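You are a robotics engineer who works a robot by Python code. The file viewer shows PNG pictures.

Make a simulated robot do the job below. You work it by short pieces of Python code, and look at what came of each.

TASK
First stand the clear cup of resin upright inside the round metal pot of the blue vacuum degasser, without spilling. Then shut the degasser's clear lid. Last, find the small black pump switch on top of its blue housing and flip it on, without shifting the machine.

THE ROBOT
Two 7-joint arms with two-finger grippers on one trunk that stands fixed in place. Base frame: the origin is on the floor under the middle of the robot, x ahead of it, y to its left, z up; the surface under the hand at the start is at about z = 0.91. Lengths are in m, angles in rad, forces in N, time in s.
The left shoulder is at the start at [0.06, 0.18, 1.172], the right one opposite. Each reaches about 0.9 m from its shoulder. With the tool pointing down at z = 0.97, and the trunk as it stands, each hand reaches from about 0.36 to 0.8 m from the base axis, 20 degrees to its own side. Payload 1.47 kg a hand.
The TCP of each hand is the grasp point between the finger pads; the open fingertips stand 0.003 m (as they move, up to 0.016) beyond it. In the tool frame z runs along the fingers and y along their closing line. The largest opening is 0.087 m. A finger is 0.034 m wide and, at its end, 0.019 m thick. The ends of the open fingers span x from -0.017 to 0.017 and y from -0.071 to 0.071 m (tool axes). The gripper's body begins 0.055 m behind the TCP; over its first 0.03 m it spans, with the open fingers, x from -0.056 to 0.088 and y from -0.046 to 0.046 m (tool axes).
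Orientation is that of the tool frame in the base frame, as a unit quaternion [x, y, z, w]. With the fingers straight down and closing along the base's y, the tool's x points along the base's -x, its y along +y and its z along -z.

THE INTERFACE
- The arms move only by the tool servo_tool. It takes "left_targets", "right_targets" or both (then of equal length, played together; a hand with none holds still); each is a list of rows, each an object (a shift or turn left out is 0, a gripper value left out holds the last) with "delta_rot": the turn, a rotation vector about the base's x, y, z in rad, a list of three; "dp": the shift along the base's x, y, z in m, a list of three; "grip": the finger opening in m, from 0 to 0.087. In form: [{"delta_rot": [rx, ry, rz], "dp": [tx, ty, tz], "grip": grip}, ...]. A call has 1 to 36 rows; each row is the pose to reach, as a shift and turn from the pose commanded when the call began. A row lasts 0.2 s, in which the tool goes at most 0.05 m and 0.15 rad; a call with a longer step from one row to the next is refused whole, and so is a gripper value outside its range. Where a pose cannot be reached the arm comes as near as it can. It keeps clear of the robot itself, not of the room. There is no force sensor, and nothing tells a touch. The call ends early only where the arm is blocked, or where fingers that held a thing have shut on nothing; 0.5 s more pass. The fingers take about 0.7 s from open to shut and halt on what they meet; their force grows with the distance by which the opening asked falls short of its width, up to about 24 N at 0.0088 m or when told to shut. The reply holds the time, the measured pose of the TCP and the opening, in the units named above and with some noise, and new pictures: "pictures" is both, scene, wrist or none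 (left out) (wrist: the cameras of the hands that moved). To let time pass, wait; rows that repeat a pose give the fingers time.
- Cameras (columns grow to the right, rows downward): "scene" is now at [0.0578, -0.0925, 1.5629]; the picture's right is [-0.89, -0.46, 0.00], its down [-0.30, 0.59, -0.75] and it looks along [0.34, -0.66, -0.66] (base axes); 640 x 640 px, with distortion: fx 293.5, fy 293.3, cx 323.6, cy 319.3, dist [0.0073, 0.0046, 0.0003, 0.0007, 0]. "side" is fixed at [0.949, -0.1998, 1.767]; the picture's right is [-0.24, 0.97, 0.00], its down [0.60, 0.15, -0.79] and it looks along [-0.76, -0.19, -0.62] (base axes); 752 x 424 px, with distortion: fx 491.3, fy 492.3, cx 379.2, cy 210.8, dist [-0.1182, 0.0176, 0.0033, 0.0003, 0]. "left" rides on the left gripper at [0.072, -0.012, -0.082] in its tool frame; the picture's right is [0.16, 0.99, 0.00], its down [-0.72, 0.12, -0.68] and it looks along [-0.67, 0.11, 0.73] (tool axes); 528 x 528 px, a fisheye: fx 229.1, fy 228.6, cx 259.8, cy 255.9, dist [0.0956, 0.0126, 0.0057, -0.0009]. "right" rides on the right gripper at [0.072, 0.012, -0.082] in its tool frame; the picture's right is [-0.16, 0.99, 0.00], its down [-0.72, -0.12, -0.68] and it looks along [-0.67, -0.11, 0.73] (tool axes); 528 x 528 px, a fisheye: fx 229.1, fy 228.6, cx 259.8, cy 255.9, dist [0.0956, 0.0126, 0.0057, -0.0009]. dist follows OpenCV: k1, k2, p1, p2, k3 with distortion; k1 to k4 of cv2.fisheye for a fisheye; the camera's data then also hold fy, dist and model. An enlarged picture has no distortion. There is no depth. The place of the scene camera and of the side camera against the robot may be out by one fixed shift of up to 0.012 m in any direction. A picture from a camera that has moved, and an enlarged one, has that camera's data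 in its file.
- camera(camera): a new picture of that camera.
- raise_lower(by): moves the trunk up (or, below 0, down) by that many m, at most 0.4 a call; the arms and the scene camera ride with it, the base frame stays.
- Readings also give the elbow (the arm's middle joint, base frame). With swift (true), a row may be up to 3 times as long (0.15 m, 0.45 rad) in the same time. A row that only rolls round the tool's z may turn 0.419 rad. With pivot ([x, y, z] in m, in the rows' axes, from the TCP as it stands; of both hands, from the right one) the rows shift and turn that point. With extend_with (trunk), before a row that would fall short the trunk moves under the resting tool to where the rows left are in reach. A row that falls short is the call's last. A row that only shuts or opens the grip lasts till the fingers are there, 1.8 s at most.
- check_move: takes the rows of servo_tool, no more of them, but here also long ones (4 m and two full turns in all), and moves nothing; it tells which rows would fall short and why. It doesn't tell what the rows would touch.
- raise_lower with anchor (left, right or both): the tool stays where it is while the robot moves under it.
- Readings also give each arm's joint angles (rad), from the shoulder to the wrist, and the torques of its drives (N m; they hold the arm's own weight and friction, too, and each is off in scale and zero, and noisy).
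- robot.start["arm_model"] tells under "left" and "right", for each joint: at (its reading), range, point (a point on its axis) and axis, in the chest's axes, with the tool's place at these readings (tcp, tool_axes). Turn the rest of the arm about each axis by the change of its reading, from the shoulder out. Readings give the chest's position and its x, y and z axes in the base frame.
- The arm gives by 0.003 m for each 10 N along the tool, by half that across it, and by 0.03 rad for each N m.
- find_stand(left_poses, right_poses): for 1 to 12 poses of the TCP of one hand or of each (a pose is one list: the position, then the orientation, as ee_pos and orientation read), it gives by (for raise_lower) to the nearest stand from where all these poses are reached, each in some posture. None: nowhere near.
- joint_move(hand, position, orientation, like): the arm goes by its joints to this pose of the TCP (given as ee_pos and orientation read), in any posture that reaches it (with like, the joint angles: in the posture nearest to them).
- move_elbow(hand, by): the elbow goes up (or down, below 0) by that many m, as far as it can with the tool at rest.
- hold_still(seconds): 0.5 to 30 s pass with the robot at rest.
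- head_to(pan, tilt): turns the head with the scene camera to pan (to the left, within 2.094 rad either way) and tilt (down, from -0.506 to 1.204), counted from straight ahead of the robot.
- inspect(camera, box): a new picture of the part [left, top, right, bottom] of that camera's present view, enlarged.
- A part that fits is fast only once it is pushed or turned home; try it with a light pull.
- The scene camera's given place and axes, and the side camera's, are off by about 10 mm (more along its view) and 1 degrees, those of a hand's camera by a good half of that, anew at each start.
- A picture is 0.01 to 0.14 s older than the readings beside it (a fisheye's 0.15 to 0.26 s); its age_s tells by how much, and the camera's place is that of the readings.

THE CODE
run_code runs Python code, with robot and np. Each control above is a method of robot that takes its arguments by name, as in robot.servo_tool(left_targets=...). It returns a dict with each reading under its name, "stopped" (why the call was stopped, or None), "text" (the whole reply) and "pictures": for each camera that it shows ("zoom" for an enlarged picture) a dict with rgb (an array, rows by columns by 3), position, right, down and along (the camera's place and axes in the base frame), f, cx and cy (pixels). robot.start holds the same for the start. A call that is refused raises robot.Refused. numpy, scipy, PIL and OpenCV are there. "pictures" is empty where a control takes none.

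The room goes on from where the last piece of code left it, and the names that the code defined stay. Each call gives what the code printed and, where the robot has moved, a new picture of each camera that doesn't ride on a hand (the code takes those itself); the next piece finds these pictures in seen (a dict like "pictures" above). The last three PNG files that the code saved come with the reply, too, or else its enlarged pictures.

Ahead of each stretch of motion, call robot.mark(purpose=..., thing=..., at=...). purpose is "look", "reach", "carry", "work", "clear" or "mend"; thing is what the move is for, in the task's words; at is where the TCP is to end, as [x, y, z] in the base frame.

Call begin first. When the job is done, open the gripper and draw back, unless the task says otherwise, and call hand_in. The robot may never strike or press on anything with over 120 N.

Request:
begin()

```text
The code runs in /workdir/runs/start0.
time_s: 0.0
left_ee_pos: [0.3185, -0.0451, 1.476]
left_orientation: [0.0, 1.0, 0.0, 0.0]
left_opening: 0.0866
left_joint angles: [-0.972, 0.248, 0.003, 1.3, -0.204, 1.88, 0.941]
left_joint torques: [-3.24, -5.94, 0.82, -8.0, 0.0, 0.01, -0.02]
left_elbow: [0.1332, 0.1984, 1.5272]
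right_ee_pos: [0.2895, -0.3635, 1.4812]
right_orientation: [0.0, 1.0, -0.001, 0.0]
right_opening: 0.0869
right_joint angles: [0.969, -0.36, 0.546, 1.412, -0.14, 1.887, -0.492]
right_joint torques: [-1.86, -7.16, 2.17, -6.7, 0.03, 0.12, 0.07]
right_elbow: [0.0209, -0.2135, 1.5356]
trunk travel left (down, up): [-0.171, 0.059]
chest position: [0.0309, -0.0001, 1.1727]
chest axes: [[1.0, -0.0004, 0.0], [0.0004, 1.0, 0.0], [0.0, 0.0, 1.0]]
head pan, tilt: [-1.093, 0.726]
at 0 s; pictures: scene, side
```

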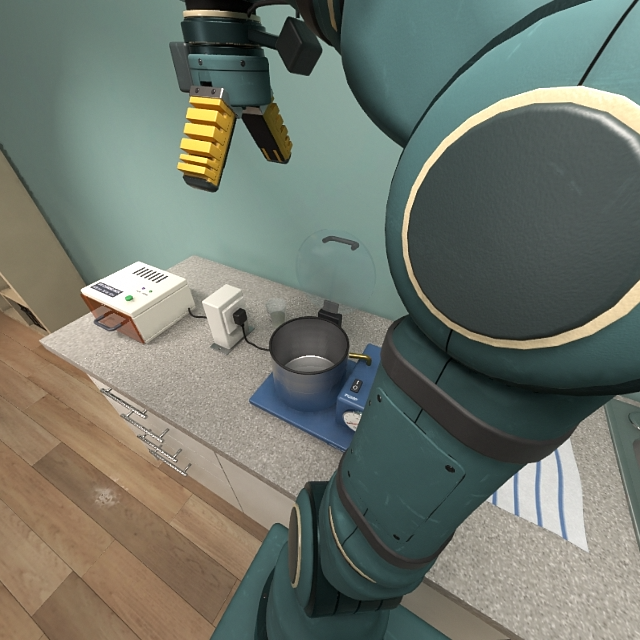

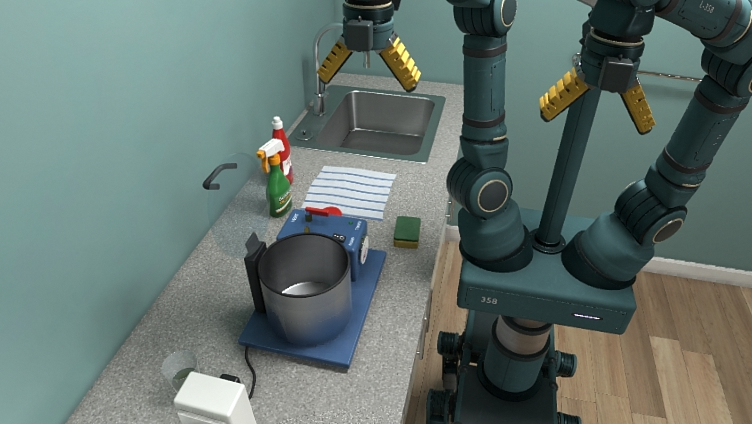

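```python
import cv2, json
from PIL import Image
print(robot.start.keys())
print(robot.start['arm_model'])
print(robot.start['text'])
P=robot.start['pictures']
for k,v in P.items():
    print(k,{a:b for a,b in v.items() if a!='rgb'})
z1=robot.inspect(camera='scene',box=[230,215,410,395])
z2=robot.inspect(camera='side',box=[140,130,420,410])
z3=robot.camera(camera='right')
def sv(r,n):
    p=list(r['pictures'].values())[0]
    Image.fromarray(p['rgb']).save(n+'.png'); print(n,p['rgb'].shape,{a:b for a,b in p.items() if a!='rgb'})
    return p
z1=sv(z1,'a');z2=sv(z2,'b');z3=sv(z3,'c')
```

```text
dict_keys(['stopped', 'text', 'time_s', 'left_ee_pos', 'left_orientation', 'left_opening', 'left_joint angles', 'left_joint torques', 'left_elbow', 'right_ee_pos', 'right_orientation', 'right_opening', 'right_joint angles', 'right_joint torques', 'right_elbow', 'trunk travel left (down, up)', 'chest position', 'chest axes', 'head pan, tilt', 'pictures', 'arm_model'])
{'left': {'at': [-0.97162, 0.24784, 0.00419, 1.30097, -0.2042, 1.87989, 0.94143], 'range': [[-2.25147, 2.25147], [-1.46608, 2.05949], [-2.56563, 2.56563], [0.03491, 2.56563], [-2.86234, 2.86234], [-2.00713, 2.00713], [-3.00197, 3.00197]], 'point': [[0.03, 0.1229, -0.1556], [0.03, 0.1797, 0.0], [0.0451, 0.1952, 0.107], [0.1007, 0.2, 0.3585], [0.1605, 0.1307, 0.4262], [0.2886, -0.0453, 0.4958], [0.2886, -0.0453, 0.4258]], 'axis': [[0.0, 0.3429, 0.9394], [0.8259, 0.5297, -0.1934], [-0.1383, -0.1422, -0.9801], [0.8282, 0.5262, -0.1932], [-0.5604, 0.7702, -0.3045], [0.8086, 0.5883, 0.0], [-0.0002, 0.0003, 1.0]], 'slides': [False, False, False, False, False, False, False], 'tcp': [0.2886, -0.0453, 0.3034], 'tool_axes': [[-1.0, 0.0004, -0.0002], [0.0004, 1.0, -0.0003], [0.0002, -0.0003, -1.0]]}, 'right': {'at': [0.96813, -0.35954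, 0.54559, 1.41127, -0.13963, 1.88722, -0.49131], 'range': [[-2.25147, 2.25147], [-1.46608, 2.05949], [-2.56563, 2.56563], [0.03491, 2.56563], [-2.86234, 2.86234], [-2.00713, 2.00713], [-3.00197, 3.00197]], 'point': [[0.03, -0.1229, -0.1556], [0.03, -0.1797, 0.0], [0.0082, -0.185, 0.1069], [-0.0095, -0.2142, 0.3622], [0.068, -0.2615, 0.4309], [0.2595, -0.3639, 0.5019], [0.2595, -0.3639, 0.4319]], 'axis': [[0.0, 0.3429, -0.9394], [0.8238, 0.5325, 0.1944], [-0.1994, -0.0488, 0.9787], [0.4288, 0.8937, 0.1319], [0.8382, -0.448, 0.3109], [0.4715, 0.8819, -0.0004], [-0.0004, -0.0002, -1.0]], 'slides': [False, False, False, False, False, False, False], 'tcp': [0.2594, -0.3639, 0.3095], 'tool_axes': [[-1.0, -0.0003, 0.0004], [-0.0003, 1.0, -0.0002], [-0.0004, -0.0002, -1.0]]}}
time_s: 0.0
left_ee_pos: [0.3185, -0.0451, 1.476]
left_orientation: [0.0, 1.0, 0.0, 0.0]
left_opening: 0.0866
left_joint angles: [-0.972, 0.248, 0.003, 1.3, -0.204, 1.88, 0.941]
left_joint torques: [-3.24, -5.94, 0.82, -8.0, 0.0, 0.01, -0.02]
left_elbow: [0.1332, 0.1984, 1.5272]
right_ee_pos: [0.2895, -0.3635, 1.4812]
right_orientation: [0.0, 1.0, -0.001, 0.0]
right_opening: 0.0869
right_joint angles: [0.969, -0.36, 0.546, 1.412, -0.14, 1.887, -0.492]
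right_joint torques: [-1.86, -7.16, 2.17, -6.7, 0.03, 0.12, 0.07]
right_elbow: [0.0209, -0.2135, 1.5356]
trunk travel left (down, up): [-0.171, 0.059]
chest position: [0.0309, -0.0001, 1.1727]
chest axes: [[1.0, -0.0004, 0.0], [0.0004, 1.0, 0.0], [0.0, 0.0, 1.0]]
head pan, tilt: [-1.093, 0.726]
scene {'position': array([ 0.0578, -0.0925,  1.5629]), 'right': array([-0.8883, -0.4593,  0.    ]), 'down': array([-0.3049,  0.5897, -0.7478]), 'along': array([ 0.3435, -0.6643, -0.6639]), 'f': 293.5, 'cx': 323.6, 'cy': 319.3, 'fy': 293.3, 'dist': array([0.0073, 0.0046, 0.0003, 0.0007, 0.    ]), 'model': 'radial', 'age_s': 0.054}
right {'position': array([ 0.217 , -0.3518,  1.5627]), 'right': array([ 1.590e-01,  9.873e-01, -5.000e-04]), 'down': array([ 0.7235, -0.1161,  0.6806]), 'along': array([ 0.6719, -0.1085, -0.7327]), 'f': 229.1, 'cx': 259.8, 'cy': 255.9, 'fy': 228.6, 'dist': array([ 0.0956,  0.0126,  0.0057, -0.0009]), 'model': 'fisheye', 'age_s': 0.227}
left {'position': array([ 0.247 , -0.0565,  1.5575]), 'right': array([-1.579e-01,  9.875e-01, -9.000e-04]), 'down': array([0.724 , 0.1165, 0.6799]), 'along': array([ 0.6715,  0.1067, -0.7332]), 'f': 229.1, 'cx': 259.8, 'cy': 255.9, 'fy': 228.6, 'dist': array([ 0.0956,  0.0126,  0.0057, -0.0009]), 'model': 'fisheye', 'age_s': 0.217}
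side {'position': array([ 0.949 , -0.1998,  1.767 ]), 'right': array([-0.2396,  0.9709,  0.    ]), 'down': array([ 0.5984,  0.1477, -0.7875]), 'along': array([-0.7645, -0.1887, -0.6164]), 'f': 491.3, 'cx': 379.2, 'cy': 210.8, 'fy': 492.3, 'dist': array([-0.1182,  0.0176,  0.0033,  0.0003,  0.    ]), 'model': 'radial', 'age_s': 0.106}
a (640, 640, 3) {'position': array([ 0.0578, -0.0925,  1.5629]), 'right': array([-0.8883, -0.4593,  0.    ]), 'down': array([-0.3049,  0.5897, -0.7478]), 'along': array([ 0.3435, -0.6643, -0.6639]), 'f': 1043.2, 'cx': 332.9, 'cy': 370.8, 'age_s': 0.054}
b (421, 752, 3) {'position': array([ 0.949 , -0.1998,  1.767 ]), 'right': array([-0.2396,  0.9709,  0.    ]), 'down': array([ 0.5984,  0.1477, -0.7875]), 'along': array([-0.7645, -0.1887, -0.6164]), 'f': 708.8, 'cx': 526.9, 'cy': 120.9, 'age_s': 0.106}
c (528, 528, 3) {'position': array([ 0.217 , -0.3518,  1.5627]), 'right': array([ 1.590e-01,  9.873e-01, -5.000e-04]), 'down': array([ 0.7235, -0.1161,  0.6806]), 'along': array([ 0.6719, -0.1085, -0.7327]), 'f': 229.1, 'cx': 259.8, 'cy': 255.9, 'fy': 228.6, 'dist': array([ 0.0956,  0.0126,  0.0057, -0.0009]), 'model': 'fisheye', 'age_s': 0.227}
at 0 s; pictures: a.png, b.png, c.png
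```

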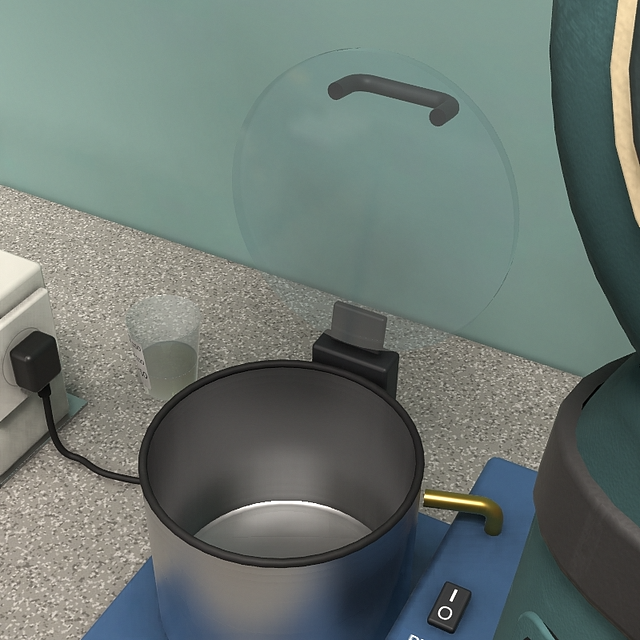

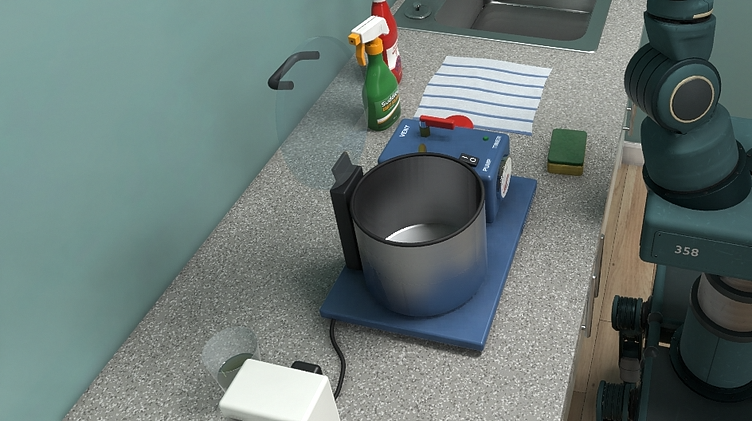

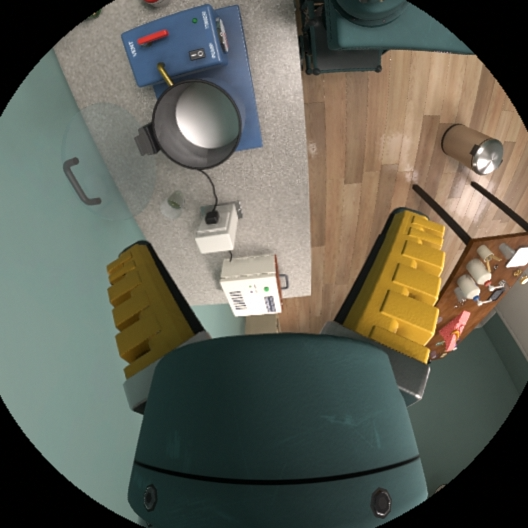

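```python
from scipy.spatial.transform import Rotation as R
from scipy.optimize import least_squares
np.set_printoptions(precision=4,suppress=True)
def Kof(p): return np.array([[p['f'],0,p['cx']],[0,p.get('fy',p['f']),p['cy']],[0,0,1.]])
def Rof(p):
    M=np.array([p['right'],p['down'],p['along']]).T
    u,s,vt=np.linalg.svd(M); return u@vt
def ray(p,uv):
    uv=np.array(uv,float).reshape(-1,1,2)
    if p.get('model')=='fisheye':
        K=Kof(p); x=(uv[:,0,0]-K[0,2])/K[0,0]; y=(uv[:,0,1]-K[1,2])/K[1,1]
        td=np.hypot(x,y); th=td.copy(); k=p['dist']
        for i in range(30):
            f=th*(1+k[0]*th**2+k[1]*th**4+k[2]*th**6+k[3]*th**8)-td
            df=1+3*k[0]*th**2+5*k[1]*th**4+7*k[2]*th**6+9*k[3]*th**8
            th-=f/df
        d=np.stack([np.sin(th)*x/td,np.sin(th)*y/td,np.cos(th)],1)
    else:
        n=cv2.undistortPoints(uv,Kof(p),np.array(p.get('dist',np.zeros(5)),float)).reshape(-1,2)
        d=np.c_[n,np.ones(len(n))]
    d=d@Rof(p).T; d/=np.linalg.norm(d,axis=1)[:,None]
    return d if len(d)>1 else d[0]
def proj(p,X):
    X=np.array(X,float).reshape(-1,3); c=(X-p['position'])@Rof(p)
    K=Kof(p)
    if p.get('model')=='fisheye':
        r=np.hypot(c[:,0],c[:,1]); th=np.arctan2(r,c[:,2]); k=p['dist']
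        td=th*(1+k[0]*th**2+k[1]*th**4+k[2]*th**6+k[3]*th**8)
        o=np.stack([K[0,0]*td*c[:,0]/r+K[0,2],K[1,1]*td*c[:,1]/r+K[1,2]],1)
    else:
        o=cv2.projectPoints(c,np.zeros(3),np.zeros(3),K,np.array(p.get('dist',np.zeros(5)),float))[0].reshape(-1,2)
    return o if len(o)>1 else o[0]
def onz(p,uv,z):
    d=ray(p,uv); 
    t=(z-p['position'][2])/d[...,2]
    return p['position']+d*np.array(t)[...,None]
def tri(*obs):
    A=np.zeros((3,3));b=np.zeros(3)
    for p,uv in obs:
        d=ray(p,uv);M=np.eye(3)-np.outer(d,d);A+=M;b+=M@p['position']
    X=np.linalg.solve(A,b)
    return X,[round(float(np.linalg.norm(np.cross(ray(p,uv),X-p['position']))),4) for p,uv in obs]
def zoom(cam,box,n):
    r=robot.inspect(camera=cam,box=box); p=list(r['pictures'].values())[0]
    Image.fromarray(p['rgb']).save(n+'.png'); return p
c1=zoom('scene',[240,275,320,355],'a')
c2=zoom('side',[120,335,260,414],'b')
c3=zoom('right',[140,170,250,280],'c')
print({a:b for a,b in c3.items() if a!='rgb'})
```

```text
{'position': array([ 0.217 , -0.3518,  1.5627]), 'right': array([ 0.159 ,  0.9873, -0.0005]), 'down': array([ 0.7235, -0.1161,  0.6806]), 'along': array([ 0.6719, -0.1085, -0.7327]), 'f': 983.9, 'cx': 570.1, 'cy': 413.1, 'age_s': 0.227}
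at 0 s; pictures: a.png, b.png, c.png
```

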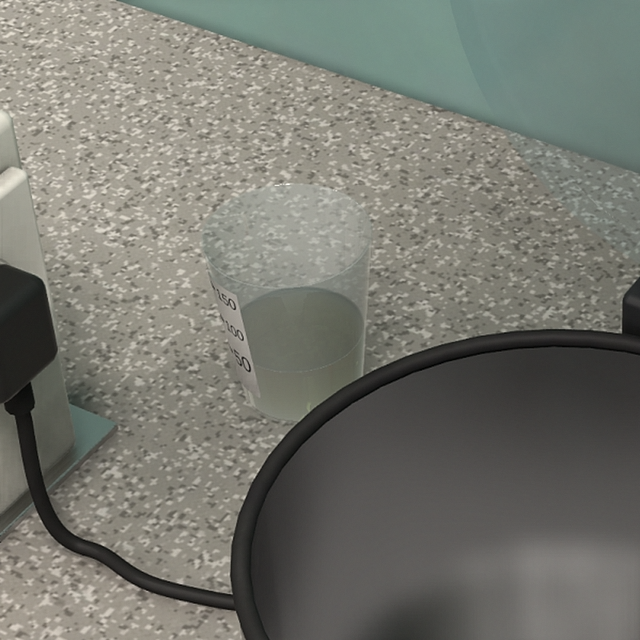

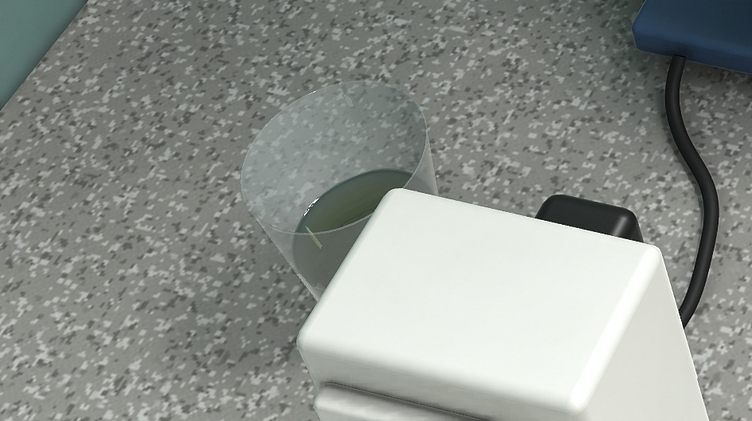

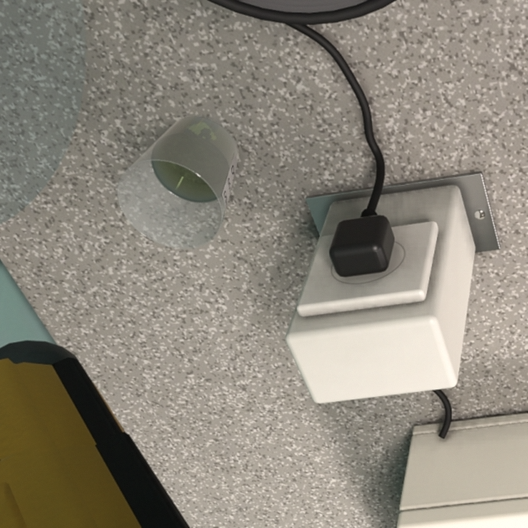

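```python
print('cup rim',tri((c1,(287,236)),(c2,(334,157)),(c3,(171,204))))
print('liq',tri((c1,(300,329)),(c3,(190,165))))
print('box corner', tri((c2,(392,190)),(c3,(289,337))), tri((c2,(657,249)),(c3,(438,320))), tri((c2,(300,343)),(c3,(316,402))))
d1=zoom('scene',[260,290,380,410],'a')
d2=zoom('side',[220,195,400,297],'b')
d3=zoom('right',[115,0,285,180],'c')
```

```text
cup rim (array([ 0.5259, -0.6814,  0.9775]), [0.009, 0.0134, 0.0072])
liq (array([ 0.5202, -0.6702,  0.9324]), [0.0055, 0.0055])
box corner (array([ 0.5794, -0.6021,  1.0695]), [0.0096, 0.0096]) (array([ 0.5789, -0.504 ,  1.0726]), [0.0104, 0.0104]) (array([ 0.6354, -0.602 ,  1.0699]), [0.0082, 0.0082])
at 0 s; pictures: a.png, b.png, c.png
```

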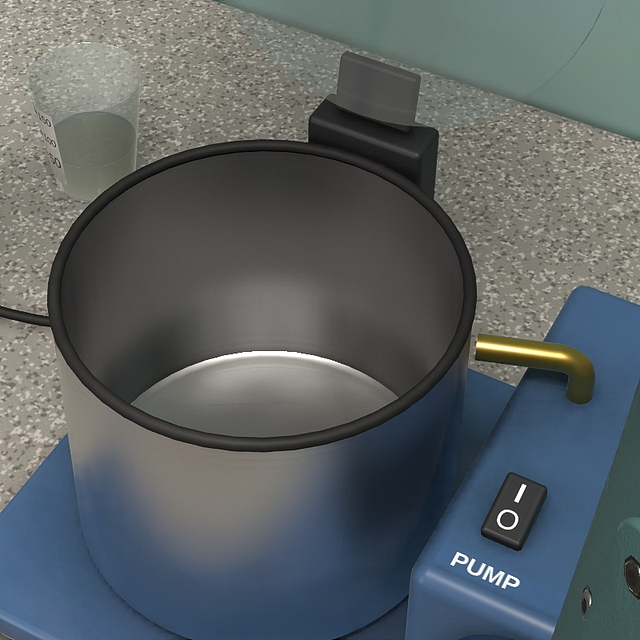

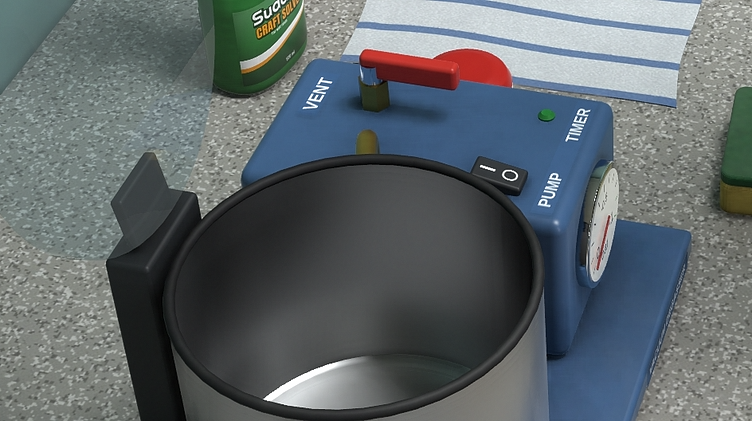

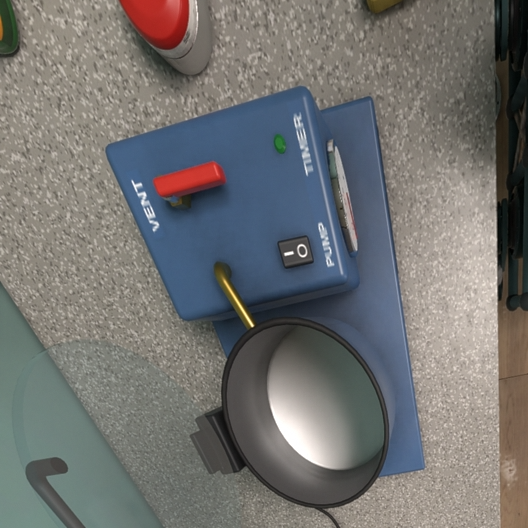

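```python
Image.fromarray(P['left']['rgb']).resize((1056,1056),Image.LANCZOS).save('a.png')
e1=zoom('scene',[285,220,385,320],'b')
e3=zoom('right',[50,95,180,225],'c')
```

```text
at 0 s; pictures: a.png, b.png, c.png
```

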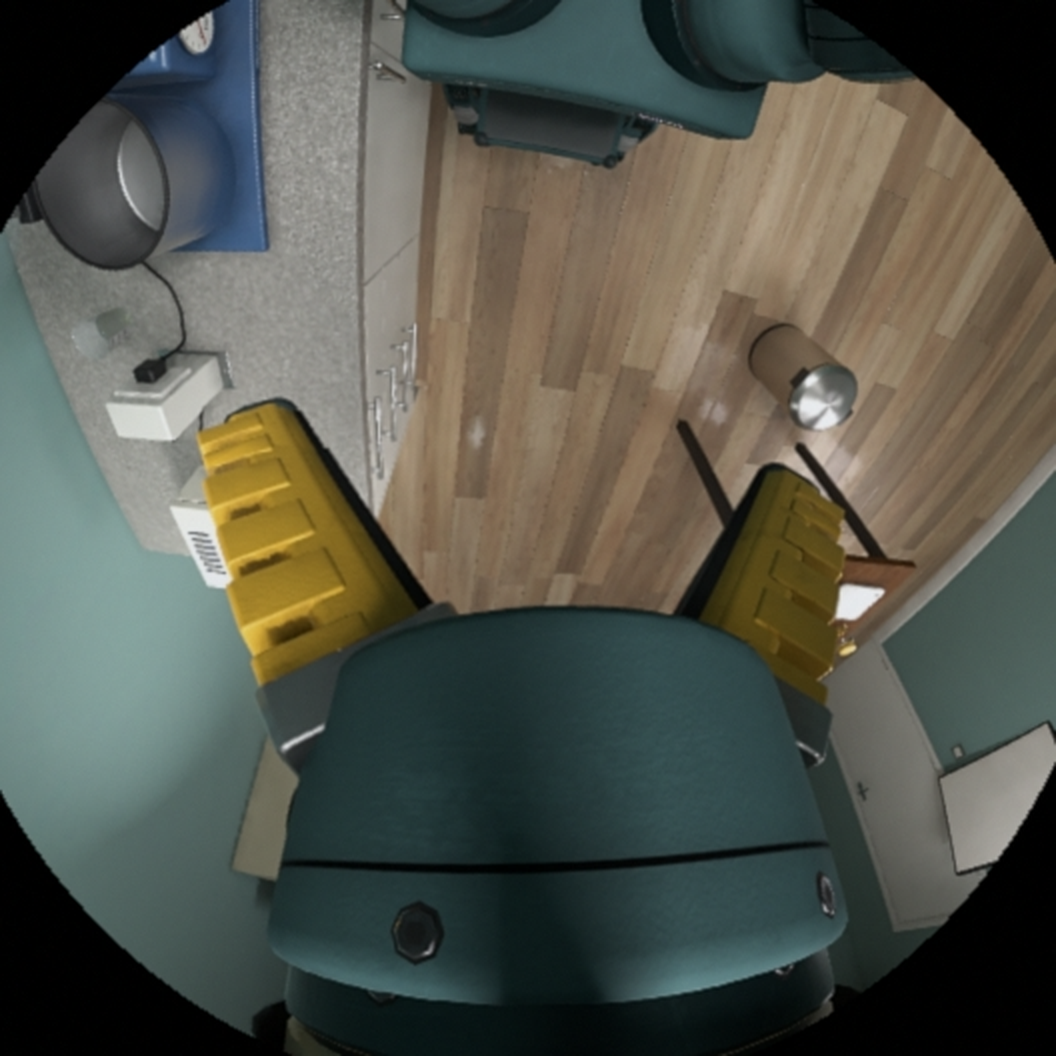

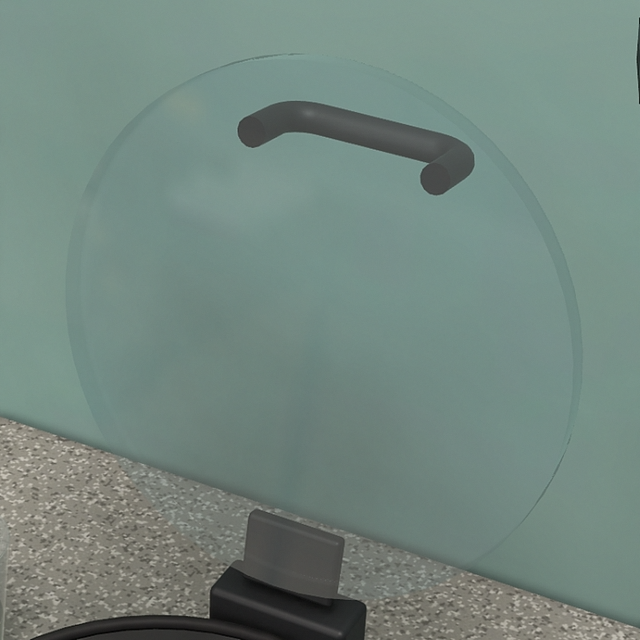

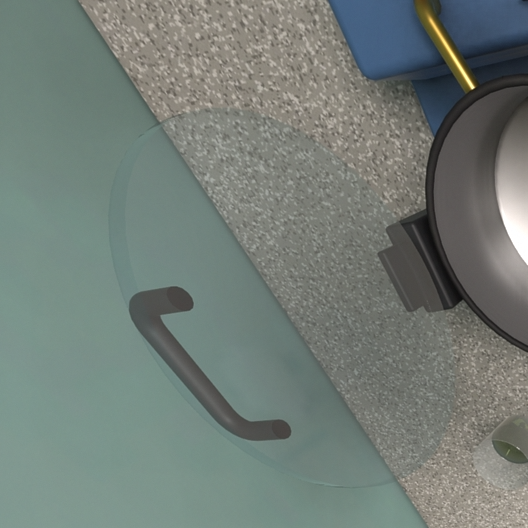

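```python
def grab(cam,box):
    return list(robot.inspect(camera=cam,box=[int(v) for v in box])['pictures'].values())[0]
def rect(p,cx,cy,half,res=0.0008,z=0.91):
    n=int(2*half/res); g=(np.arange(n)-(n-1)/2)*res
    X,Y=np.meshgrid(cx+g,cy+g)
    uv=proj(p,np.stack([X.ravel(),Y.ravel(),np.full(X.size,z)],1)).astype(np.float32)
    im=cv2.remap(cv2.cvtColor(p['rgb'],cv2.COLOR_RGB2GRAY),uv[:,0].reshape(n,n),uv[:,1].reshape(n,n),cv2.INTER_LINEAR)
    return im
def hp(im):
    im=im.astype(np.float32); return cv2.GaussianBlur(im,(0,0),1.2)-cv2.GaussianBlur(im,(0,0),6)
def zat(cam,full,X,hw):
    u=proj(full,X); H,W=full['rgb'].shape[:2]
    if not(8<u[0]<W-8 and 8<u[1]<H-8): return None
    hh=hw*H/W
    return grab(cam,[max(0,u[0]-hw),max(0,u[1]-hh),min(W,u[0]+hw),min(H,u[1]+hh)])
pts=[(0.45,-0.42),(0.52,-0.42),(0.47,-0.5),(0.45,-0.74),(0.55,-0.76),(0.35,-0.36),(0.25,-0.36),(0.43,-0.68),(0.65,-0.4),(0.75,-0.38),(0.66,-0.75),(0.0,-0.38),(0.1,-0.36),(0.2,-0.76),(0.3,-0.76),(-0.25,-0.38),(-0.3,-0.55),(0.9,-0.37),(0.05,-0.75),(0.56,-0.37)]
obs=[]
HW={'scene':45,'side':70,'right':40,'left':40}
for (x,y) in pts:
    Z={c:zat(c,P[c],[x,y,0.91],HW[c]) for c in HW}
    Z={c:v for c,v in Z.items() if v is not None}
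    best=None
    for ref in Z:
        t=hp(rect(Z[ref],x,y,0.018))
        o={ref:(Z[ref],proj(Z[ref],[x,y,0.91]))};info=[]
        for c in Z:
            if c==ref: continue
            s=hp(rect(Z[c],x,y,0.07))
            m=cv2.matchTemplate(s,t,cv2.TM_CCOEFF_NORMED); _,mx,_,loc=cv2.minMaxLoc(m)
            dx=(loc[0]-(m.shape[1]-1)/2)*0.0008; dy=(loc[1]-(m.shape[0]-1)/2)*0.0008
            if mx>0.6 and mx<0.999 and t.std()>3:
                o[c]=(Z[c],proj(Z[c],[x+dx,y+dy,0.91])); info.append((c,round(mx,2),round(dx,4),round(dy,4)))
        if best is None or len(o)>len(best[0]): best=(o,ref,info)
    print(x,y,best[1],best[2])
    if len(best[0])>1: obs.append(best[0])
Image.fromarray(P['scene']['rgb']).save('a.png')
```

```text
0.45 -0.42 scene [('side', 0.91, -0.0004, -0.0252), ('right', 0.93, -0.0124, -0.0028), ('left', 0.91, -0.01, -0.01)]
0.52 -0.42 scene [('right', 0.95, -0.0116, -0.002), ('left', 0.93, -0.0092, -0.0092)]
0.47 -0.5 scene [('side', 0.94, 0.0012, -0.026), ('right', 0.85, -0.0108, -0.0044), ('left', 0.95, -0.0076, -0.0116)]
0.45 -0.74 right [('side', 0.68, 0.014, -0.022), ('left', 0.82, 0.0044, -0.01)]
0.55 -0.76 scene [('side', 0.81, 0.0084, -0.0332), ('right', 0.84, -0.006, -0.0116), ('left', 0.73, 0.0004, -0.022)]
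0.35 -0.36 scene [('side', 0.87, -0.002, -0.0252), ('right', 0.65, -0.0364, -0.0452), ('left', 0.96, -0.0116, -0.01)]
0.25 -0.36 side [('scene', 0.94, 0.002, 0.0276), ('right', 0.92, -0.0132, 0.0236), ('left', 0.93, -0.0108, 0.0172)]
0.43 -0.68 side [('right', 0.89, -0.0132, 0.022)]
0.65 -0.4 scene [('right', 0.96, -0.0124, 0.0004)]
0.75 -0.38 scene [('right', 0.95, -0.0132, 0.002)]
0.66 -0.75 scene [('right', 0.93, -0.0052, -0.0084), ('left', 0.83, 0.0012, -0.0196)]
0.0 -0.38 scene []
0.1 -0.36 side [('right', 0.93, -0.0156, 0.0252)]
0.2 -0.76 right [('scene', 0.83, 0.0116, 0.0188), ('side', 0.93, 0.0156, -0.0236), ('left', 0.79, 0.0036, -0.01)]
0.3 -0.76 scene [('side', 0.9, 0.006, -0.0404), ('right', 0.92, -0.0092, -0.0172)]
-0.25 -0.38 scene [('side', 0.94, -0.006, -0.0388)]
-0.3 -0.55 scene [('side', 0.9, -0.0084, -0.046)]
0.9 -0.37 scene [('right', 0.79, -0.0156, 0.0036)]
0.05 -0.75 side [('right', 0.69, -0.0172, 0.0236)]
0.56 -0.37 scene [('right', 0.95, -0.0124, -0.0004), ('left', 0.93, -0.0108, -0.0068)]
at 0 s; pictures: a.png
```

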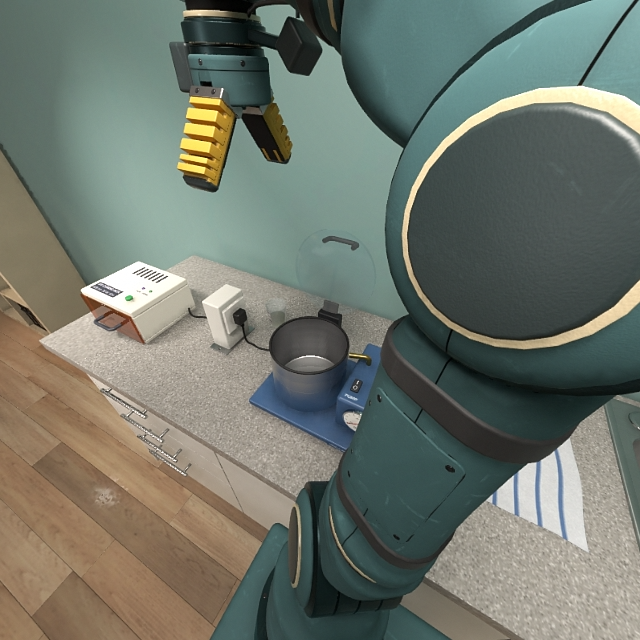

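```python
del obs[5]['right']
man=[{'scene':(d1,(508,519)),'side':(d2,(510,175)),'right':(d3,(302,251))},
{'scene':(d1,(520,493)),'side':(d2,(488,168)),'right':(d3,(288,253))},
{'scene':(e1,(251,131)),'right':(e3,(281,429)),'side':(z2,(290,86))},
{'scene':(e1,(434,179)),'right':(e3,(179,299)),'side':(z2,(316,55))},
{'side':(d2,(546,115)),'right':(d3,(279,143))},
{'scene':(c1,(287,236)),'side':(c2,(334,157)),'right':(c3,(171,204))}]
cams=['scene','side','right','left']
def corr(p,c,x):
    i=cams.index(c); q=dict(p); b=P[c]
    Rm=R.from_rotvec(x[6*i+3:6*i+6]).as_matrix()@Rof(b)
    q['position']=b['position']+x[6*i:6*i+3]; q['right'],q['down'],q['along']=Rm.T
    return q
X0=[onz(*list(o.values())[0],0.91)[:2] for o in obs]; M0=[tri(*o.values())[0] for o in man]
def res(x):
    r=[]
    for i,c in enumerate(cams):
        s=1 if i<2 else 0.55
        r+=list(x[6*i:6*i+3]/(0.007*s))+list(x[6*i+3:6*i+6]/(0.011*s))
    zt=x[24]; r.append((zt-0.91)/0.004); k=25
    for o in obs:
        X=np.r_[x[k:k+2],zt];k+=2
        for c,(p,uv) in o.items(): r+=list((proj(corr(p,c,x),X)-uv)/p['f']/0.0008)
    for o in man:
        X=x[k:k+3];k+=3
        for c,(p,uv) in o.items(): r+=list((proj(corr(p,c,x),X)-uv)/p['f']/0.002)
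    return np.array(r)
s=least_squares(res,np.r_[np.zeros(24),0.91,np.ravel(X0),np.ravel(M0)],loss='soft_l1',x_scale=0.01)
xc=s.x; print(xc[:24].reshape(4,6),xc[24],np.sqrt(np.mean(s.fun**2)),np.abs(s.fun).max())
print(xc[-3*len(man):].reshape(-1,3))
C=lambda p,c: corr(p,c,xc)
```

```text
[[-0.0085  0.0064  0.0071 -0.0183  0.0149  0.0066]
 [-0.0028  0.0092 -0.0008  0.0054  0.0062 -0.0088]
 [ 0.0009 -0.0013 -0.003  -0.0044 -0.0007  0.0002]
 [ 0.0017 -0.0022  0.0015  0.0074  0.0034 -0.0026]] 0.9096884416817085 0.38466970545725065 1.663789587549411
[[ 0.1564 -0.4595  1.0459]
 [ 0.1558 -0.4725  1.0482]
 [ 0.3259 -0.6293  1.2718]
 [ 0.2562 -0.6296  1.2722]
 [ 0.0937 -0.4568  1.0395]
 [ 0.5151 -0.6726  0.9878]]
at 0 s; pictures: none, as the robot has not moved
```

```python
def fitcirc(sets,x0,fixz=None):
    def r(x):
        o=[]
        for p,uv in sets:
            X=onz(p,uv,x[2] if fixz is None else fixz); o+=list(np.hypot(X[:,0]-x[0],X[:,1]-x[1])-x[3])
        return o
    s=least_squares(r,x0); return s.x,np.abs(s.fun).max()
D1,D2,D3=C(d1,'scene'),C(d2,'side'),C(d3,'right')
C1,C2,C3=C(c1,'scene'),C(c2,'side'),C(c3,'right')
E1,E3=C(e1,'scene'),C(e3,'right'); Z2=C(z2,'side')
print('pot rim',fitcirc([(D1,[(54,300),(280,146),(470,290),(260,444),(100,206),(400,405),(130,412),(420,193)]),
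 (D2,[(169,300),(370,160),(539,270),(330,414),(480,372),(230,203)]),(D3,[(224,395),(290,320),(387,430),(322,505)])],[0.29,-0.5,1.07,0.1]))
print('cup rim',fitcirc([(C1,[(203,238),(288,184),(371,232),(285,288)]),(C2,[(241,180),(360,81),(428,130),(305,233)]),(C3,[(119,195),(185,249),(222,210),(160,160)])],[0.51,-0.67,0.99,0.035]))
print('liq',fitcirc([(C1,[(300,287),(363,325),(300,371),(243,312)]),(C3,[(151,160),(203,203),(165,187)]),(C2,[(293,238),(385,169),(325,192)])],[0.51,-0.67,0.95,0.03]))
print('cup bottom',fitcirc([(C1,[(252,402),(290,421),(270,415)]),(C3,[(200,115),(238,152),(225,126),(180,119)])],[0.51,-0.67,0.91,0.03],0.91))
print('pot floor',fitcirc([(D1,[(135,402),(190,364),(265,351),(340,362),(397,396)]),(D2,[(266,398),(310,368),(380,354),(465,369)]),(D3,[(267,372),(285,435),(340,470)])],[0.29,-0.5,0.93,0.1]))
print('hinge leaf top corners',tri((D1,(342,52)),(D2,(113,202)),(E3,(409,311))),tri((D1,(420,74)),(D2,(150,153)),(E3,(379,252))))
print('hinge block top front',tri((D1,(310,120)),(D2,(150,267)),(E3,(455,303))),tri((D1,(424,154)),(D2,(198,194))))
print('hinge block top back',tri((D1,(327,96)),(D2,(107,260))),onz(D1,(439,128),1.07))
print('box',tri((C2,(392,190)),(C3,(289,337))), tri((C2,(657,249)),(C3,(438,320))), tri((C2,(300,343)),(C3,(316,402))))
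print('handle bar',tri((E1,(297,113)),(E3,(243,429)),(Z2,(273,82))),tri((E1,(458,156)),(E3,(143,309)),(Z2,(297,56))))
print('wall',onz(E1,[(0,417),(638,622)],0.91),onz(E3,[(80,0),(425,526)],0.91))
print('base',tri((Z2,(484,346)),(D3,(424,468))),tri((Z2,(537,179)),(D3,(372,97))))
print('housing',tri((D2,(312,58)),(D3,(106,146))),tri((D2,(612,104)),(D3,(306,86))))
print('vent',tri((D2,(362,50)),(D3,(154,179))),tri((D2,(460,64)),(D3,(218,162))))
```

```text
pot rim (array([ 0.2897, -0.4959,  1.0845,  0.0892]), np.float64(0.0016138967748024757))
cup rim (array([ 0.515 , -0.6721,  0.9893,  0.0334]), np.float64(0.0009595379115615588))
liq (array([ 0.5149, -0.6732,  0.9395,  0.0269]), np.float64(0.0012578811116486996))
cup bottom (array([ 0.5134, -0.6716, -0.3301,  0.0234]), np.float64(0.0009956152242918057))
pot floor (array([ 0.29  , -0.4967,  0.9432,  0.0857]), np.float64(0.0025992826715957873))
hinge leaf top corners (array([ 0.3099, -0.6067,  1.1276]), [0.0006, 0.0002, 0.0005]) (array([ 0.271 , -0.6066,  1.1278]), [0.0015, 0.0013, 0.0003])
hinge block top front (array([ 0.3172, -0.5884,  1.0958]), [0.0006, 0.0012, 0.0017]) (array([ 0.26  , -0.5914,  1.0952]), [0.0018, 0.0018])
hinge block top back (array([ 0.3191, -0.6103,  1.0963]), [0.0012, 0.0012]) [ 0.2732 -0.6425  1.07  ]
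box (array([ 0.571 , -0.5917,  1.0761]), [0.0008, 0.0008]) (array([ 0.5712, -0.4956,  1.0778]), [0.001, 0.001]) (array([ 0.6265, -0.5923,  1.0755]), [0.0004, 0.0004])
handle bar (array([ 0.3219, -0.6544,  1.2698]), [0.0014, 0.0018, 0.0007]) (array([ 0.2583, -0.656 ,  1.2681]), [0.0003, 0.0007, 0.0005])
wall [[ 0.6166 -0.8703  0.91  ]
 [ 0.2086 -0.8767  0.91  ]] [[ 0.0928 -0.8704  0.91  ]
 [ 0.6358 -0.8748  0.91  ]]
base (array([ 0.3976, -0.3767,  0.9301]), [0.0014, 0.0014]) (array([ 0.0586, -0.3774,  0.9365]), [0.0002, 0.0002])
housing (array([ 0.07  , -0.6076,  1.0345]), [0.0016, 0.0016]) (array([ 0.0705, -0.4241,  1.0358]), [0.0005, 0.0005])
vent (array([ 0.1018, -0.5613,  1.0728]), [0.0012, 0.0012]) (array([ 0.1028, -0.503 ,  1.0747]), [0.0005, 0.0005])
at 0 s; pictures: none, as the robot has not moved
```

```python
g1=zoom('side',[270,0,470,112],'a')
g2=zoom('scene',[140,0,350,210],'b')
g3=zoom('side',[130,140,380,281],'c')
```

```text
at 0 s; pictures: a.png, b.png, c.png
```

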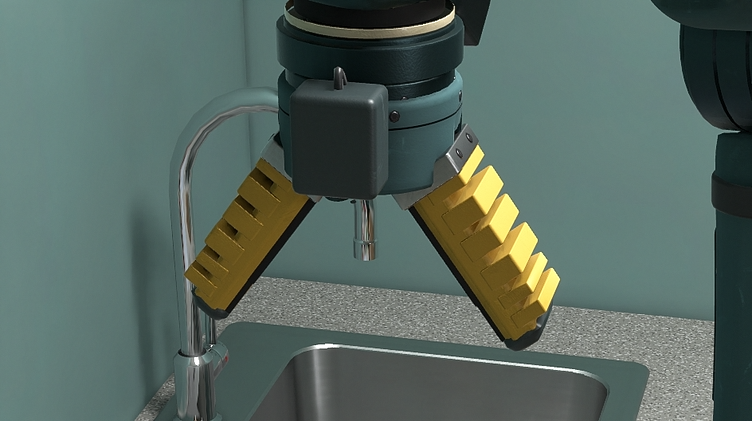

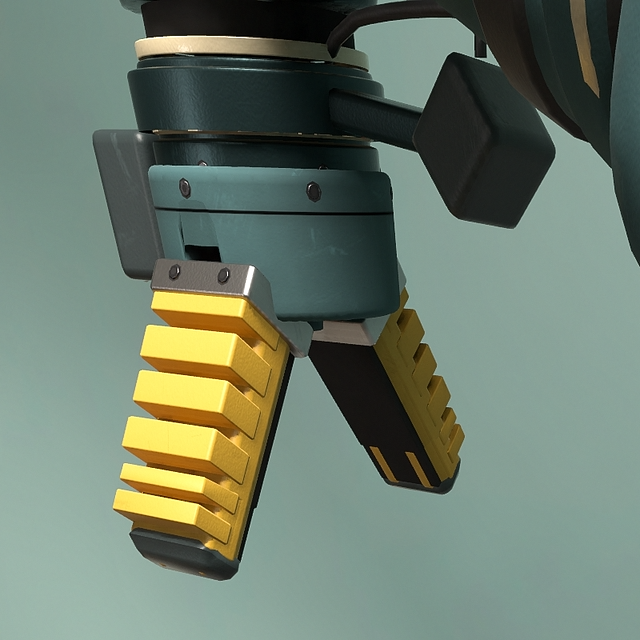

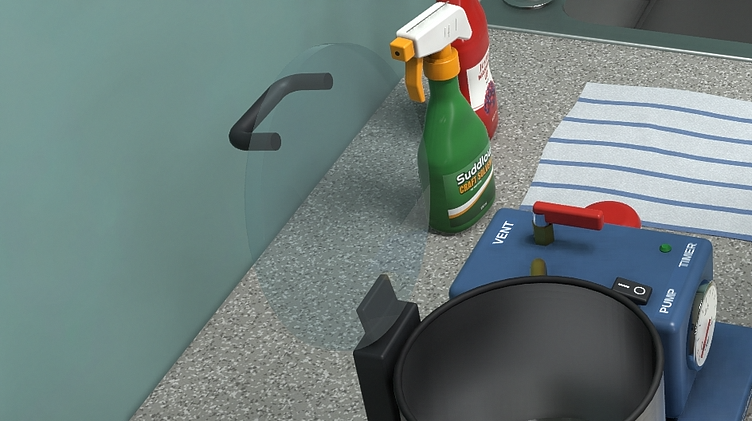

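```python
AM=robot.start['arm_model']['right']
def fk(q,chest=np.array([0.0309,-0.0001,1.1727])):
    Rm=np.eye(3);t=np.zeros(3);pts=[];axs=[]
    for i in range(7):
        p=np.array(AM['point'][i]);a=np.array(AM['axis'][i]);a/=np.linalg.norm(a)
        pts.append(Rm@p+t+chest);axs.append(Rm@a)
        Ri=R.from_rotvec(a*(q[i]-AM['at'][i])).as_matrix()
        t=t+Rm@(p-Ri@p);Rm=Rm@Ri
    return Rm@np.array(AM['tcp'])+t+chest,Rm@np.array(AM['tool_axes']).T,np.array(pts),np.array(axs)
print(fk(robot.start['right_joint angles']))
G1,G2,G3=C(g1,'side'),C(g2,'scene'),C(g3,'side')
T0=np.array(robot.start['right_ee_pos']);R0=R.from_quat([0,1,0,0])
tl=lambda X:R0.inv().apply(np.array(X)-T0)
def show(*o):
    X,e=tri(*o);print(tl(X),e)
show((G1,(552,268)),(G2,(113,490)))
show((G1,(459,152)),(G2,(175,272)))
show((G1,(470,139)),(G2,(224,275)))
def onplane(p,uv,n,X):
    d=ray(p,uv);n=np.array(n,float);t=((np.array(X)-p['position'])@n)/(d@n);return p['position']+d*np.array(t)[...,None]
print('finger +y profile',tl(onplane(G1,[(408,208),(503,342),(515,350),(528,345),(541,328),(543,305),(525,283),(506,257),(487,228),(470,200),(458,174)],[1,0,0],T0+[0.017,0,0])))
print('finger -y profile',tl(onplane(G1,[(315,206),(226,316),(215,319),(200,312),(191,296),(184,274),(260,158)],[1,0,0],T0+[0.017,0,0])))
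print('box',tl(onplane(G1,[(291,92),(293,195),(374,199),(374,95)],[1,0,0],T0+[0.056,0,0])))
cp=np.array([0.072,0.012,-0.082]);ca=np.array([[-0.159,0.987,0],[-0.7235,-0.116,-0.6806],[-0.672,-0.1085,0.7327]])
def cambox(a,b,c0,c1): return np.array([cp+i*a*ca[0]+j*b*ca[1]+k*ca[2] for i in(-1,1) for j in(-1,1) for k in(c0,c1)])
im=g2['rgb'].copy()
B=cambox(0.015,0.015,-0.003,-0.028);print(B)
u=proj(G2,R0.apply(B)+T0).astype(int)
for i in range(8):
    for j in (1,2,4):
        cv2.line(im,tuple(u[i]),tuple(u[i^j]),(255,0,0),1)
for z in(-0.055,-0.085,-0.115):
    a=np.linspace(0,6.3,60);u=proj(G2,R0.apply(np.c_[0.037*np.cos(a),0.037*np.sin(a),0*a+z])+T0).astype(np.int32);cv2.polylines(im,[u],False,(0,255,0),1)
Image.fromarray(im).save('a.png')
r=robot.check_move(right_targets=[{'dp':[0.225,-0.28,-0.3],'delta_rot':[-0.11,0,0]},{'dp':[0.225,-0.28,-0.5],'delta_rot':[-0.11,0,0]}]);print(r)
```

```text
(array([ 0.2902, -0.364 ,  1.4821]), array([[-1.    , -0.0005, -0.0011],
       [-0.0005,  1.    , -0.0008],
       [ 0.0011, -0.0008, -1.    ]]), array([[ 0.0609, -0.123 ,  1.0171],
       [ 0.0609, -0.1798,  1.1727],
       [ 0.0391, -0.185 ,  1.2796],
       [ 0.0214, -0.2141,  1.5349],
       [ 0.0989, -0.2614,  1.6036],
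       [ 0.2904, -0.3639,  1.6745],
       [ 0.2904, -0.3639,  1.6045]]), array([[ 0.    ,  0.3429, -0.9394],
       [ 0.8243,  0.5318,  0.1942],
       [-0.1994, -0.0482,  0.9787],
       [ 0.4293,  0.8936,  0.1315],
       [ 0.8383, -0.4483,  0.3104],
       [ 0.4719,  0.8816, -0.0012],
       [-0.0011, -0.0008, -1.    ]]))
[-0.0072  0.0791 -0.0224] [0.004, 0.004]
[-0.0092  0.0396 -0.0679] [0.0001, 0.0001]
[ 0.0093  0.0398 -0.0676] [0.0005, 0.0005]
finger +y profile [[-0.017   0.0218 -0.0479]
 [-0.017   0.0607  0.0021]
 [-0.017   0.0656  0.0049]
 [-0.017   0.0707  0.0023]
 [-0.017   0.0755 -0.0053]
 [-0.017   0.0758 -0.0148]
 [-0.017   0.0683 -0.0229]
 [-0.017   0.0605 -0.0324]
 [-0.017   0.0527 -0.043 ]
 [-0.017   0.0458 -0.0531]
 [-0.017   0.041  -0.0624]]
finger -y profile [[-0.017  -0.015  -0.0453]
 [-0.017  -0.0539  0.0034]
 [-0.017  -0.0587  0.0051]
 [-0.017  -0.065   0.0028]
 [-0.017  -0.0684 -0.0037]
 [-0.017  -0.0707 -0.0127]
 [-0.017  -0.0363 -0.062 ]]
box [[-0.056  -0.0111 -0.0995]
 [-0.056  -0.0117 -0.0632]
 [-0.056   0.0185 -0.0645]
 [-0.056   0.0187 -0.1007]]
[[ 0.0873 -0.0007 -0.074 ]
 [ 0.1041  0.002  -0.0923]
 [ 0.0655 -0.0042 -0.0944]
 [ 0.0823 -0.0015 -0.1127]
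 [ 0.0825  0.0289 -0.074 ]
 [ 0.0993  0.0316 -0.0923]
 [ 0.0608  0.0254 -0.0944]
 [ 0.0776  0.0281 -0.1127]]
{'stopped': None, 'text': 'every row is in reach', 'every row is in reach': '', 'pictures': {}}
at 0 s; pictures: scene, side, a.png
```

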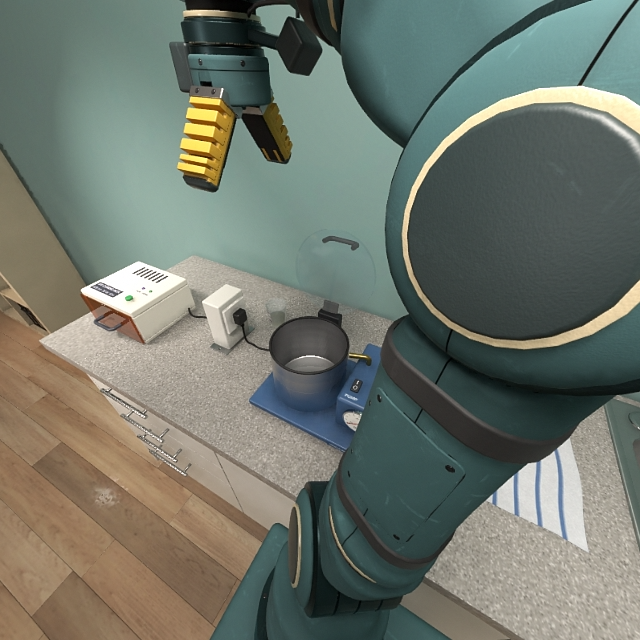

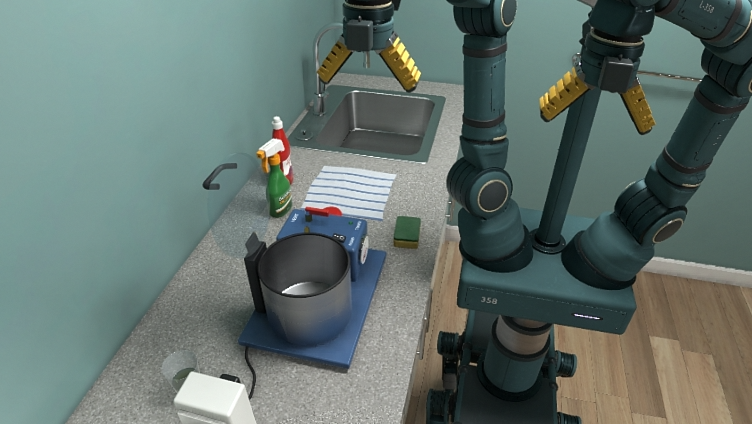

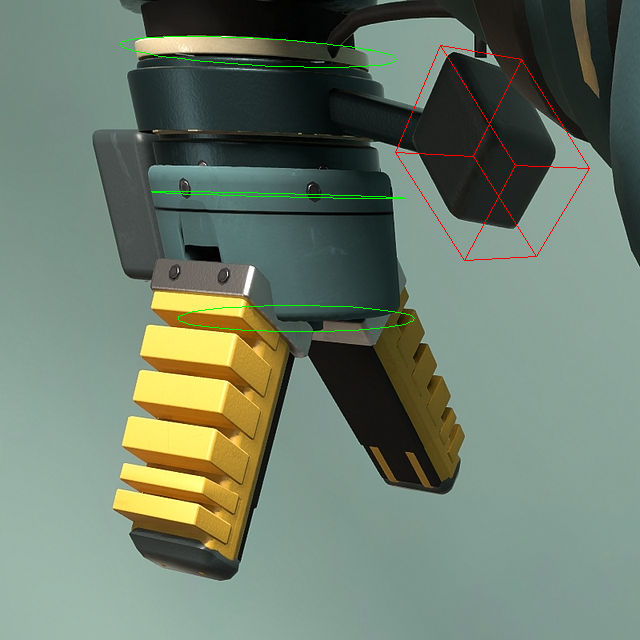

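```python
from scipy.interpolate import PchipInterpolator, BSpline
S={'p':np.array([0.2893,-0.3636,1.481]),'R':R0,'g':0.087,'q':np.array(robot.start['right_joint angles']),'chest':np.array(robot.start['chest position'])}
def plan(wps,v=0.2,w=0.55,n=None,ramp=0.3):
    # wps: control points (pos, Rot, grip) of a smooth B-spline
    ctl=[np.r_[S['p'],0,0,0,S['g']]]+[np.r_[p,(Rr*S['R'].inv()).as_rotvec(),g] for p,Rr,g in wps]
    ctl=np.array(ctl);k=min(2,len(ctl)-1);m=len(ctl)
    kn=np.r_[[0]*k,np.linspace(0,1,m-k+1),[1]*k];u=np.linspace(0,1,600);c=BSpline(kn,ctl,k)(u)
    return timing(c,v,w,n,ramp)
def timing(c,v,w,n,ramp):
    dt=np.maximum(np.linalg.norm(np.diff(c[:,:3],axis=0),axis=1)/v,np.linalg.norm(np.diff(c[:,3:6],axis=0),axis=1)/w)+1e-9
    T=np.r_[0,np.cumsum(dt)]
    if n is None: n=max(3,int(np.ceil(T[-1]/(1-ramp)/0.2)))
    t=np.linspace(0,1,1001);vel=np.minimum(1,np.minimum(t,1-t)/ramp);vel=0.5-0.5*np.cos(np.pi*vel)+0.05;sp=np.cumsum(vel);sp=(sp-sp[0])/(sp[-1]-sp[0])
    ss=np.interp(np.arange(1,n+1)/n,t,sp)*T[-1]
    return np.array([np.interp(ss,T,c[:,j]) for j in range(7)]).T
def rows(c): return [{'dp':(r[:3]-S['p']).tolist(),'delta_rot':r[3:6].tolist(),'grip':float(np.clip(r[6],0,0.087))} for r in c]
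def ik(q,p,Rr,chest):
    q=q.copy()
    for it in range(30):
        t,M,pts,ax=fk(q,chest);e=np.r_[p-t,(Rr*R.from_matrix(M).inv()).as_rotvec()]
        if np.linalg.norm(e)<1e-5:break
        J=np.r_[np.cross(ax,t-pts).T,ax.T];q+=J.T@np.linalg.solve(J@J.T+1e-5*np.eye(6),e)
    return q
def sim(c,q=None,Rs=None):
    q=S['q'].copy() if q is None else q;Rs=S['R'] if Rs is None else Rs;o=[]
    for r in c:
        q=ik(q,r[:3],R.from_rotvec(r[3:6])*Rs,S['chest']);o.append(q)
    return np.array(o)
def upd(r):
    S['q']=np.array(r['right_joint angles']);S['chest']=np.array(r['chest position']);S['last']=r
def go(c,pictures='wrist'):
    r=robot.servo_tool(right_targets=rows(c),pictures=pictures)
    S['p']=c[-1,:3].copy();S['R']=R.from_rotvec(c[-1,3:6])*S['R'];S['g']=c[-1,6];upd(r)
    print('stopped',r['stopped'],'t',r['time_s'],'pos',r['right_ee_pos'],'err',np.array(r['right_ee_pos'])-S['p'],'rot err',(R.from_quat(r['right_orientation'])*S['R'].inv()).as_rotvec(),'open',r['right_opening'],'\n q',r['right_joint angles'],'tau',r['right_joint torques'],'elbow',r['right_elbow'],'chest',r['chest position'])
    if r['stopped']: print(r['text'])
    return r
a=np.linspace(0,2*np.pi,90);la=np.radians(99)
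LID=np.array([0.29,-0.598,1.09])+np.outer(0.103*np.cos(a),[1,0,0])+np.outer(0.104+0.103*np.sin(a),[0,np.cos(la),np.sin(la)])
def segd(Pts,A,B):
    t=np.clip((Pts-A)@(B-A)/((B-A)@(B-A)),0,1);return np.linalg.norm(Pts-A-np.outer(t,B-A),axis=1).min()
def report(Q):
    for q in Q:
        t,M,pts,ax=fk(q,S['chest']);cam=t+M@[0.081,0.013,-0.093]
        print(t.round(3),q.round(2),'elb',pts[3].round(2),'fore %.3f hand %.3f cam %.3f'%(segd(LID,pts[4],pts[5]),segd(LID,pts[5],t),np.linalg.norm(LID-cam,axis=1).min()))
Rg=R.from_rotvec([-0.148,0,0])*R0; zg=Rg.apply([0,0,1])
cup=np.array([0.515,-0.672,0.9893])
Pg=cup+[0,0.0305,0]+0.005*zg
pre=Pg-0.06*zg;print(Pg,pre)
c=plan([(np.array([0.515,-0.58,1.3]),Rg,0.028),(pre,Rg,0.028)],v=0.22)
print(len(c));Q=sim(c);report(Q[::2]);report([ik(Q[-1],Pg,Rg,S['chest'])])
print(robot.check_move(right_targets=rows(c))['text'])
```

```text
[ 0.515  -0.6422  0.9844] [ 0.515  -0.6334  1.0437]
19
[ 0.291 -0.365  1.479] [ 0.97 -0.36  0.54  1.42 -0.14  1.88 -0.49] elb [ 0.02 -0.21  1.53] fore 0.461 hand 0.323 cam 0.399
[ 0.308 -0.382  1.465] [ 0.98 -0.31  0.56  1.42 -0.17  1.83 -0.49] elb [ 0.03 -0.23  1.53] fore 0.442 hand 0.302 cam 0.376
[ 0.349 -0.422  1.428] [ 1.01 -0.18  0.61  1.41 -0.26  1.72 -0.46] elb [ 0.06 -0.27  1.53] fore 0.394 hand 0.251 cam 0.320
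[ 0.396 -0.47   1.376] [ 1.01 -0.01  0.65  1.38 -0.39  1.61 -0.41] elb [ 0.09 -0.32  1.51] fore 0.335 hand 0.192 cam 0.250
[ 0.438 -0.516  1.317] [ 1.    0.17  0.66  1.34 -0.52  1.51 -0.36] elb [ 0.13 -0.36  1.48] fore 0.276 hand 0.141 cam 0.184
[ 0.473 -0.557  1.25 ] [ 0.97  0.34  0.63  1.28 -0.64  1.42 -0.34] elb [ 0.16 -0.4   1.45] fore 0.216 hand 0.108 cam 0.122
[ 0.499 -0.593  1.177] [ 0.96  0.5   0.59  1.23 -0.73  1.31 -0.33] elb [ 0.19 -0.43  1.41] fore 0.158 hand 0.108 cam 0.071
[ 0.512 -0.619  1.102] [ 0.97  0.63  0.55  1.19 -0.79  1.21 -0.33] elb [ 0.21 -0.45  1.37] fore 0.108 hand 0.119 cam 0.044
[ 0.515 -0.631  1.055] [ 0.97  0.71  0.52  1.17 -0.82  1.14 -0.32] elb [ 0.22 -0.46  1.34] fore 0.082 hand 0.122 cam 0.049
[ 0.515 -0.633  1.044] [ 0.98  0.73  0.52  1.17 -0.83  1.13 -0.32] elb [ 0.23 -0.46  1.34] fore 0.076 hand 0.122 cam 0.053
[ 0.515 -0.642  0.984] [ 0.99  0.82  0.49  1.15 -0.87  1.05 -0.31] elb [ 0.24 -0.47  1.3 ] fore 0.053 hand 0.123 cam 0.085
every row is in reach
at 0 s; pictures: scene, side
```

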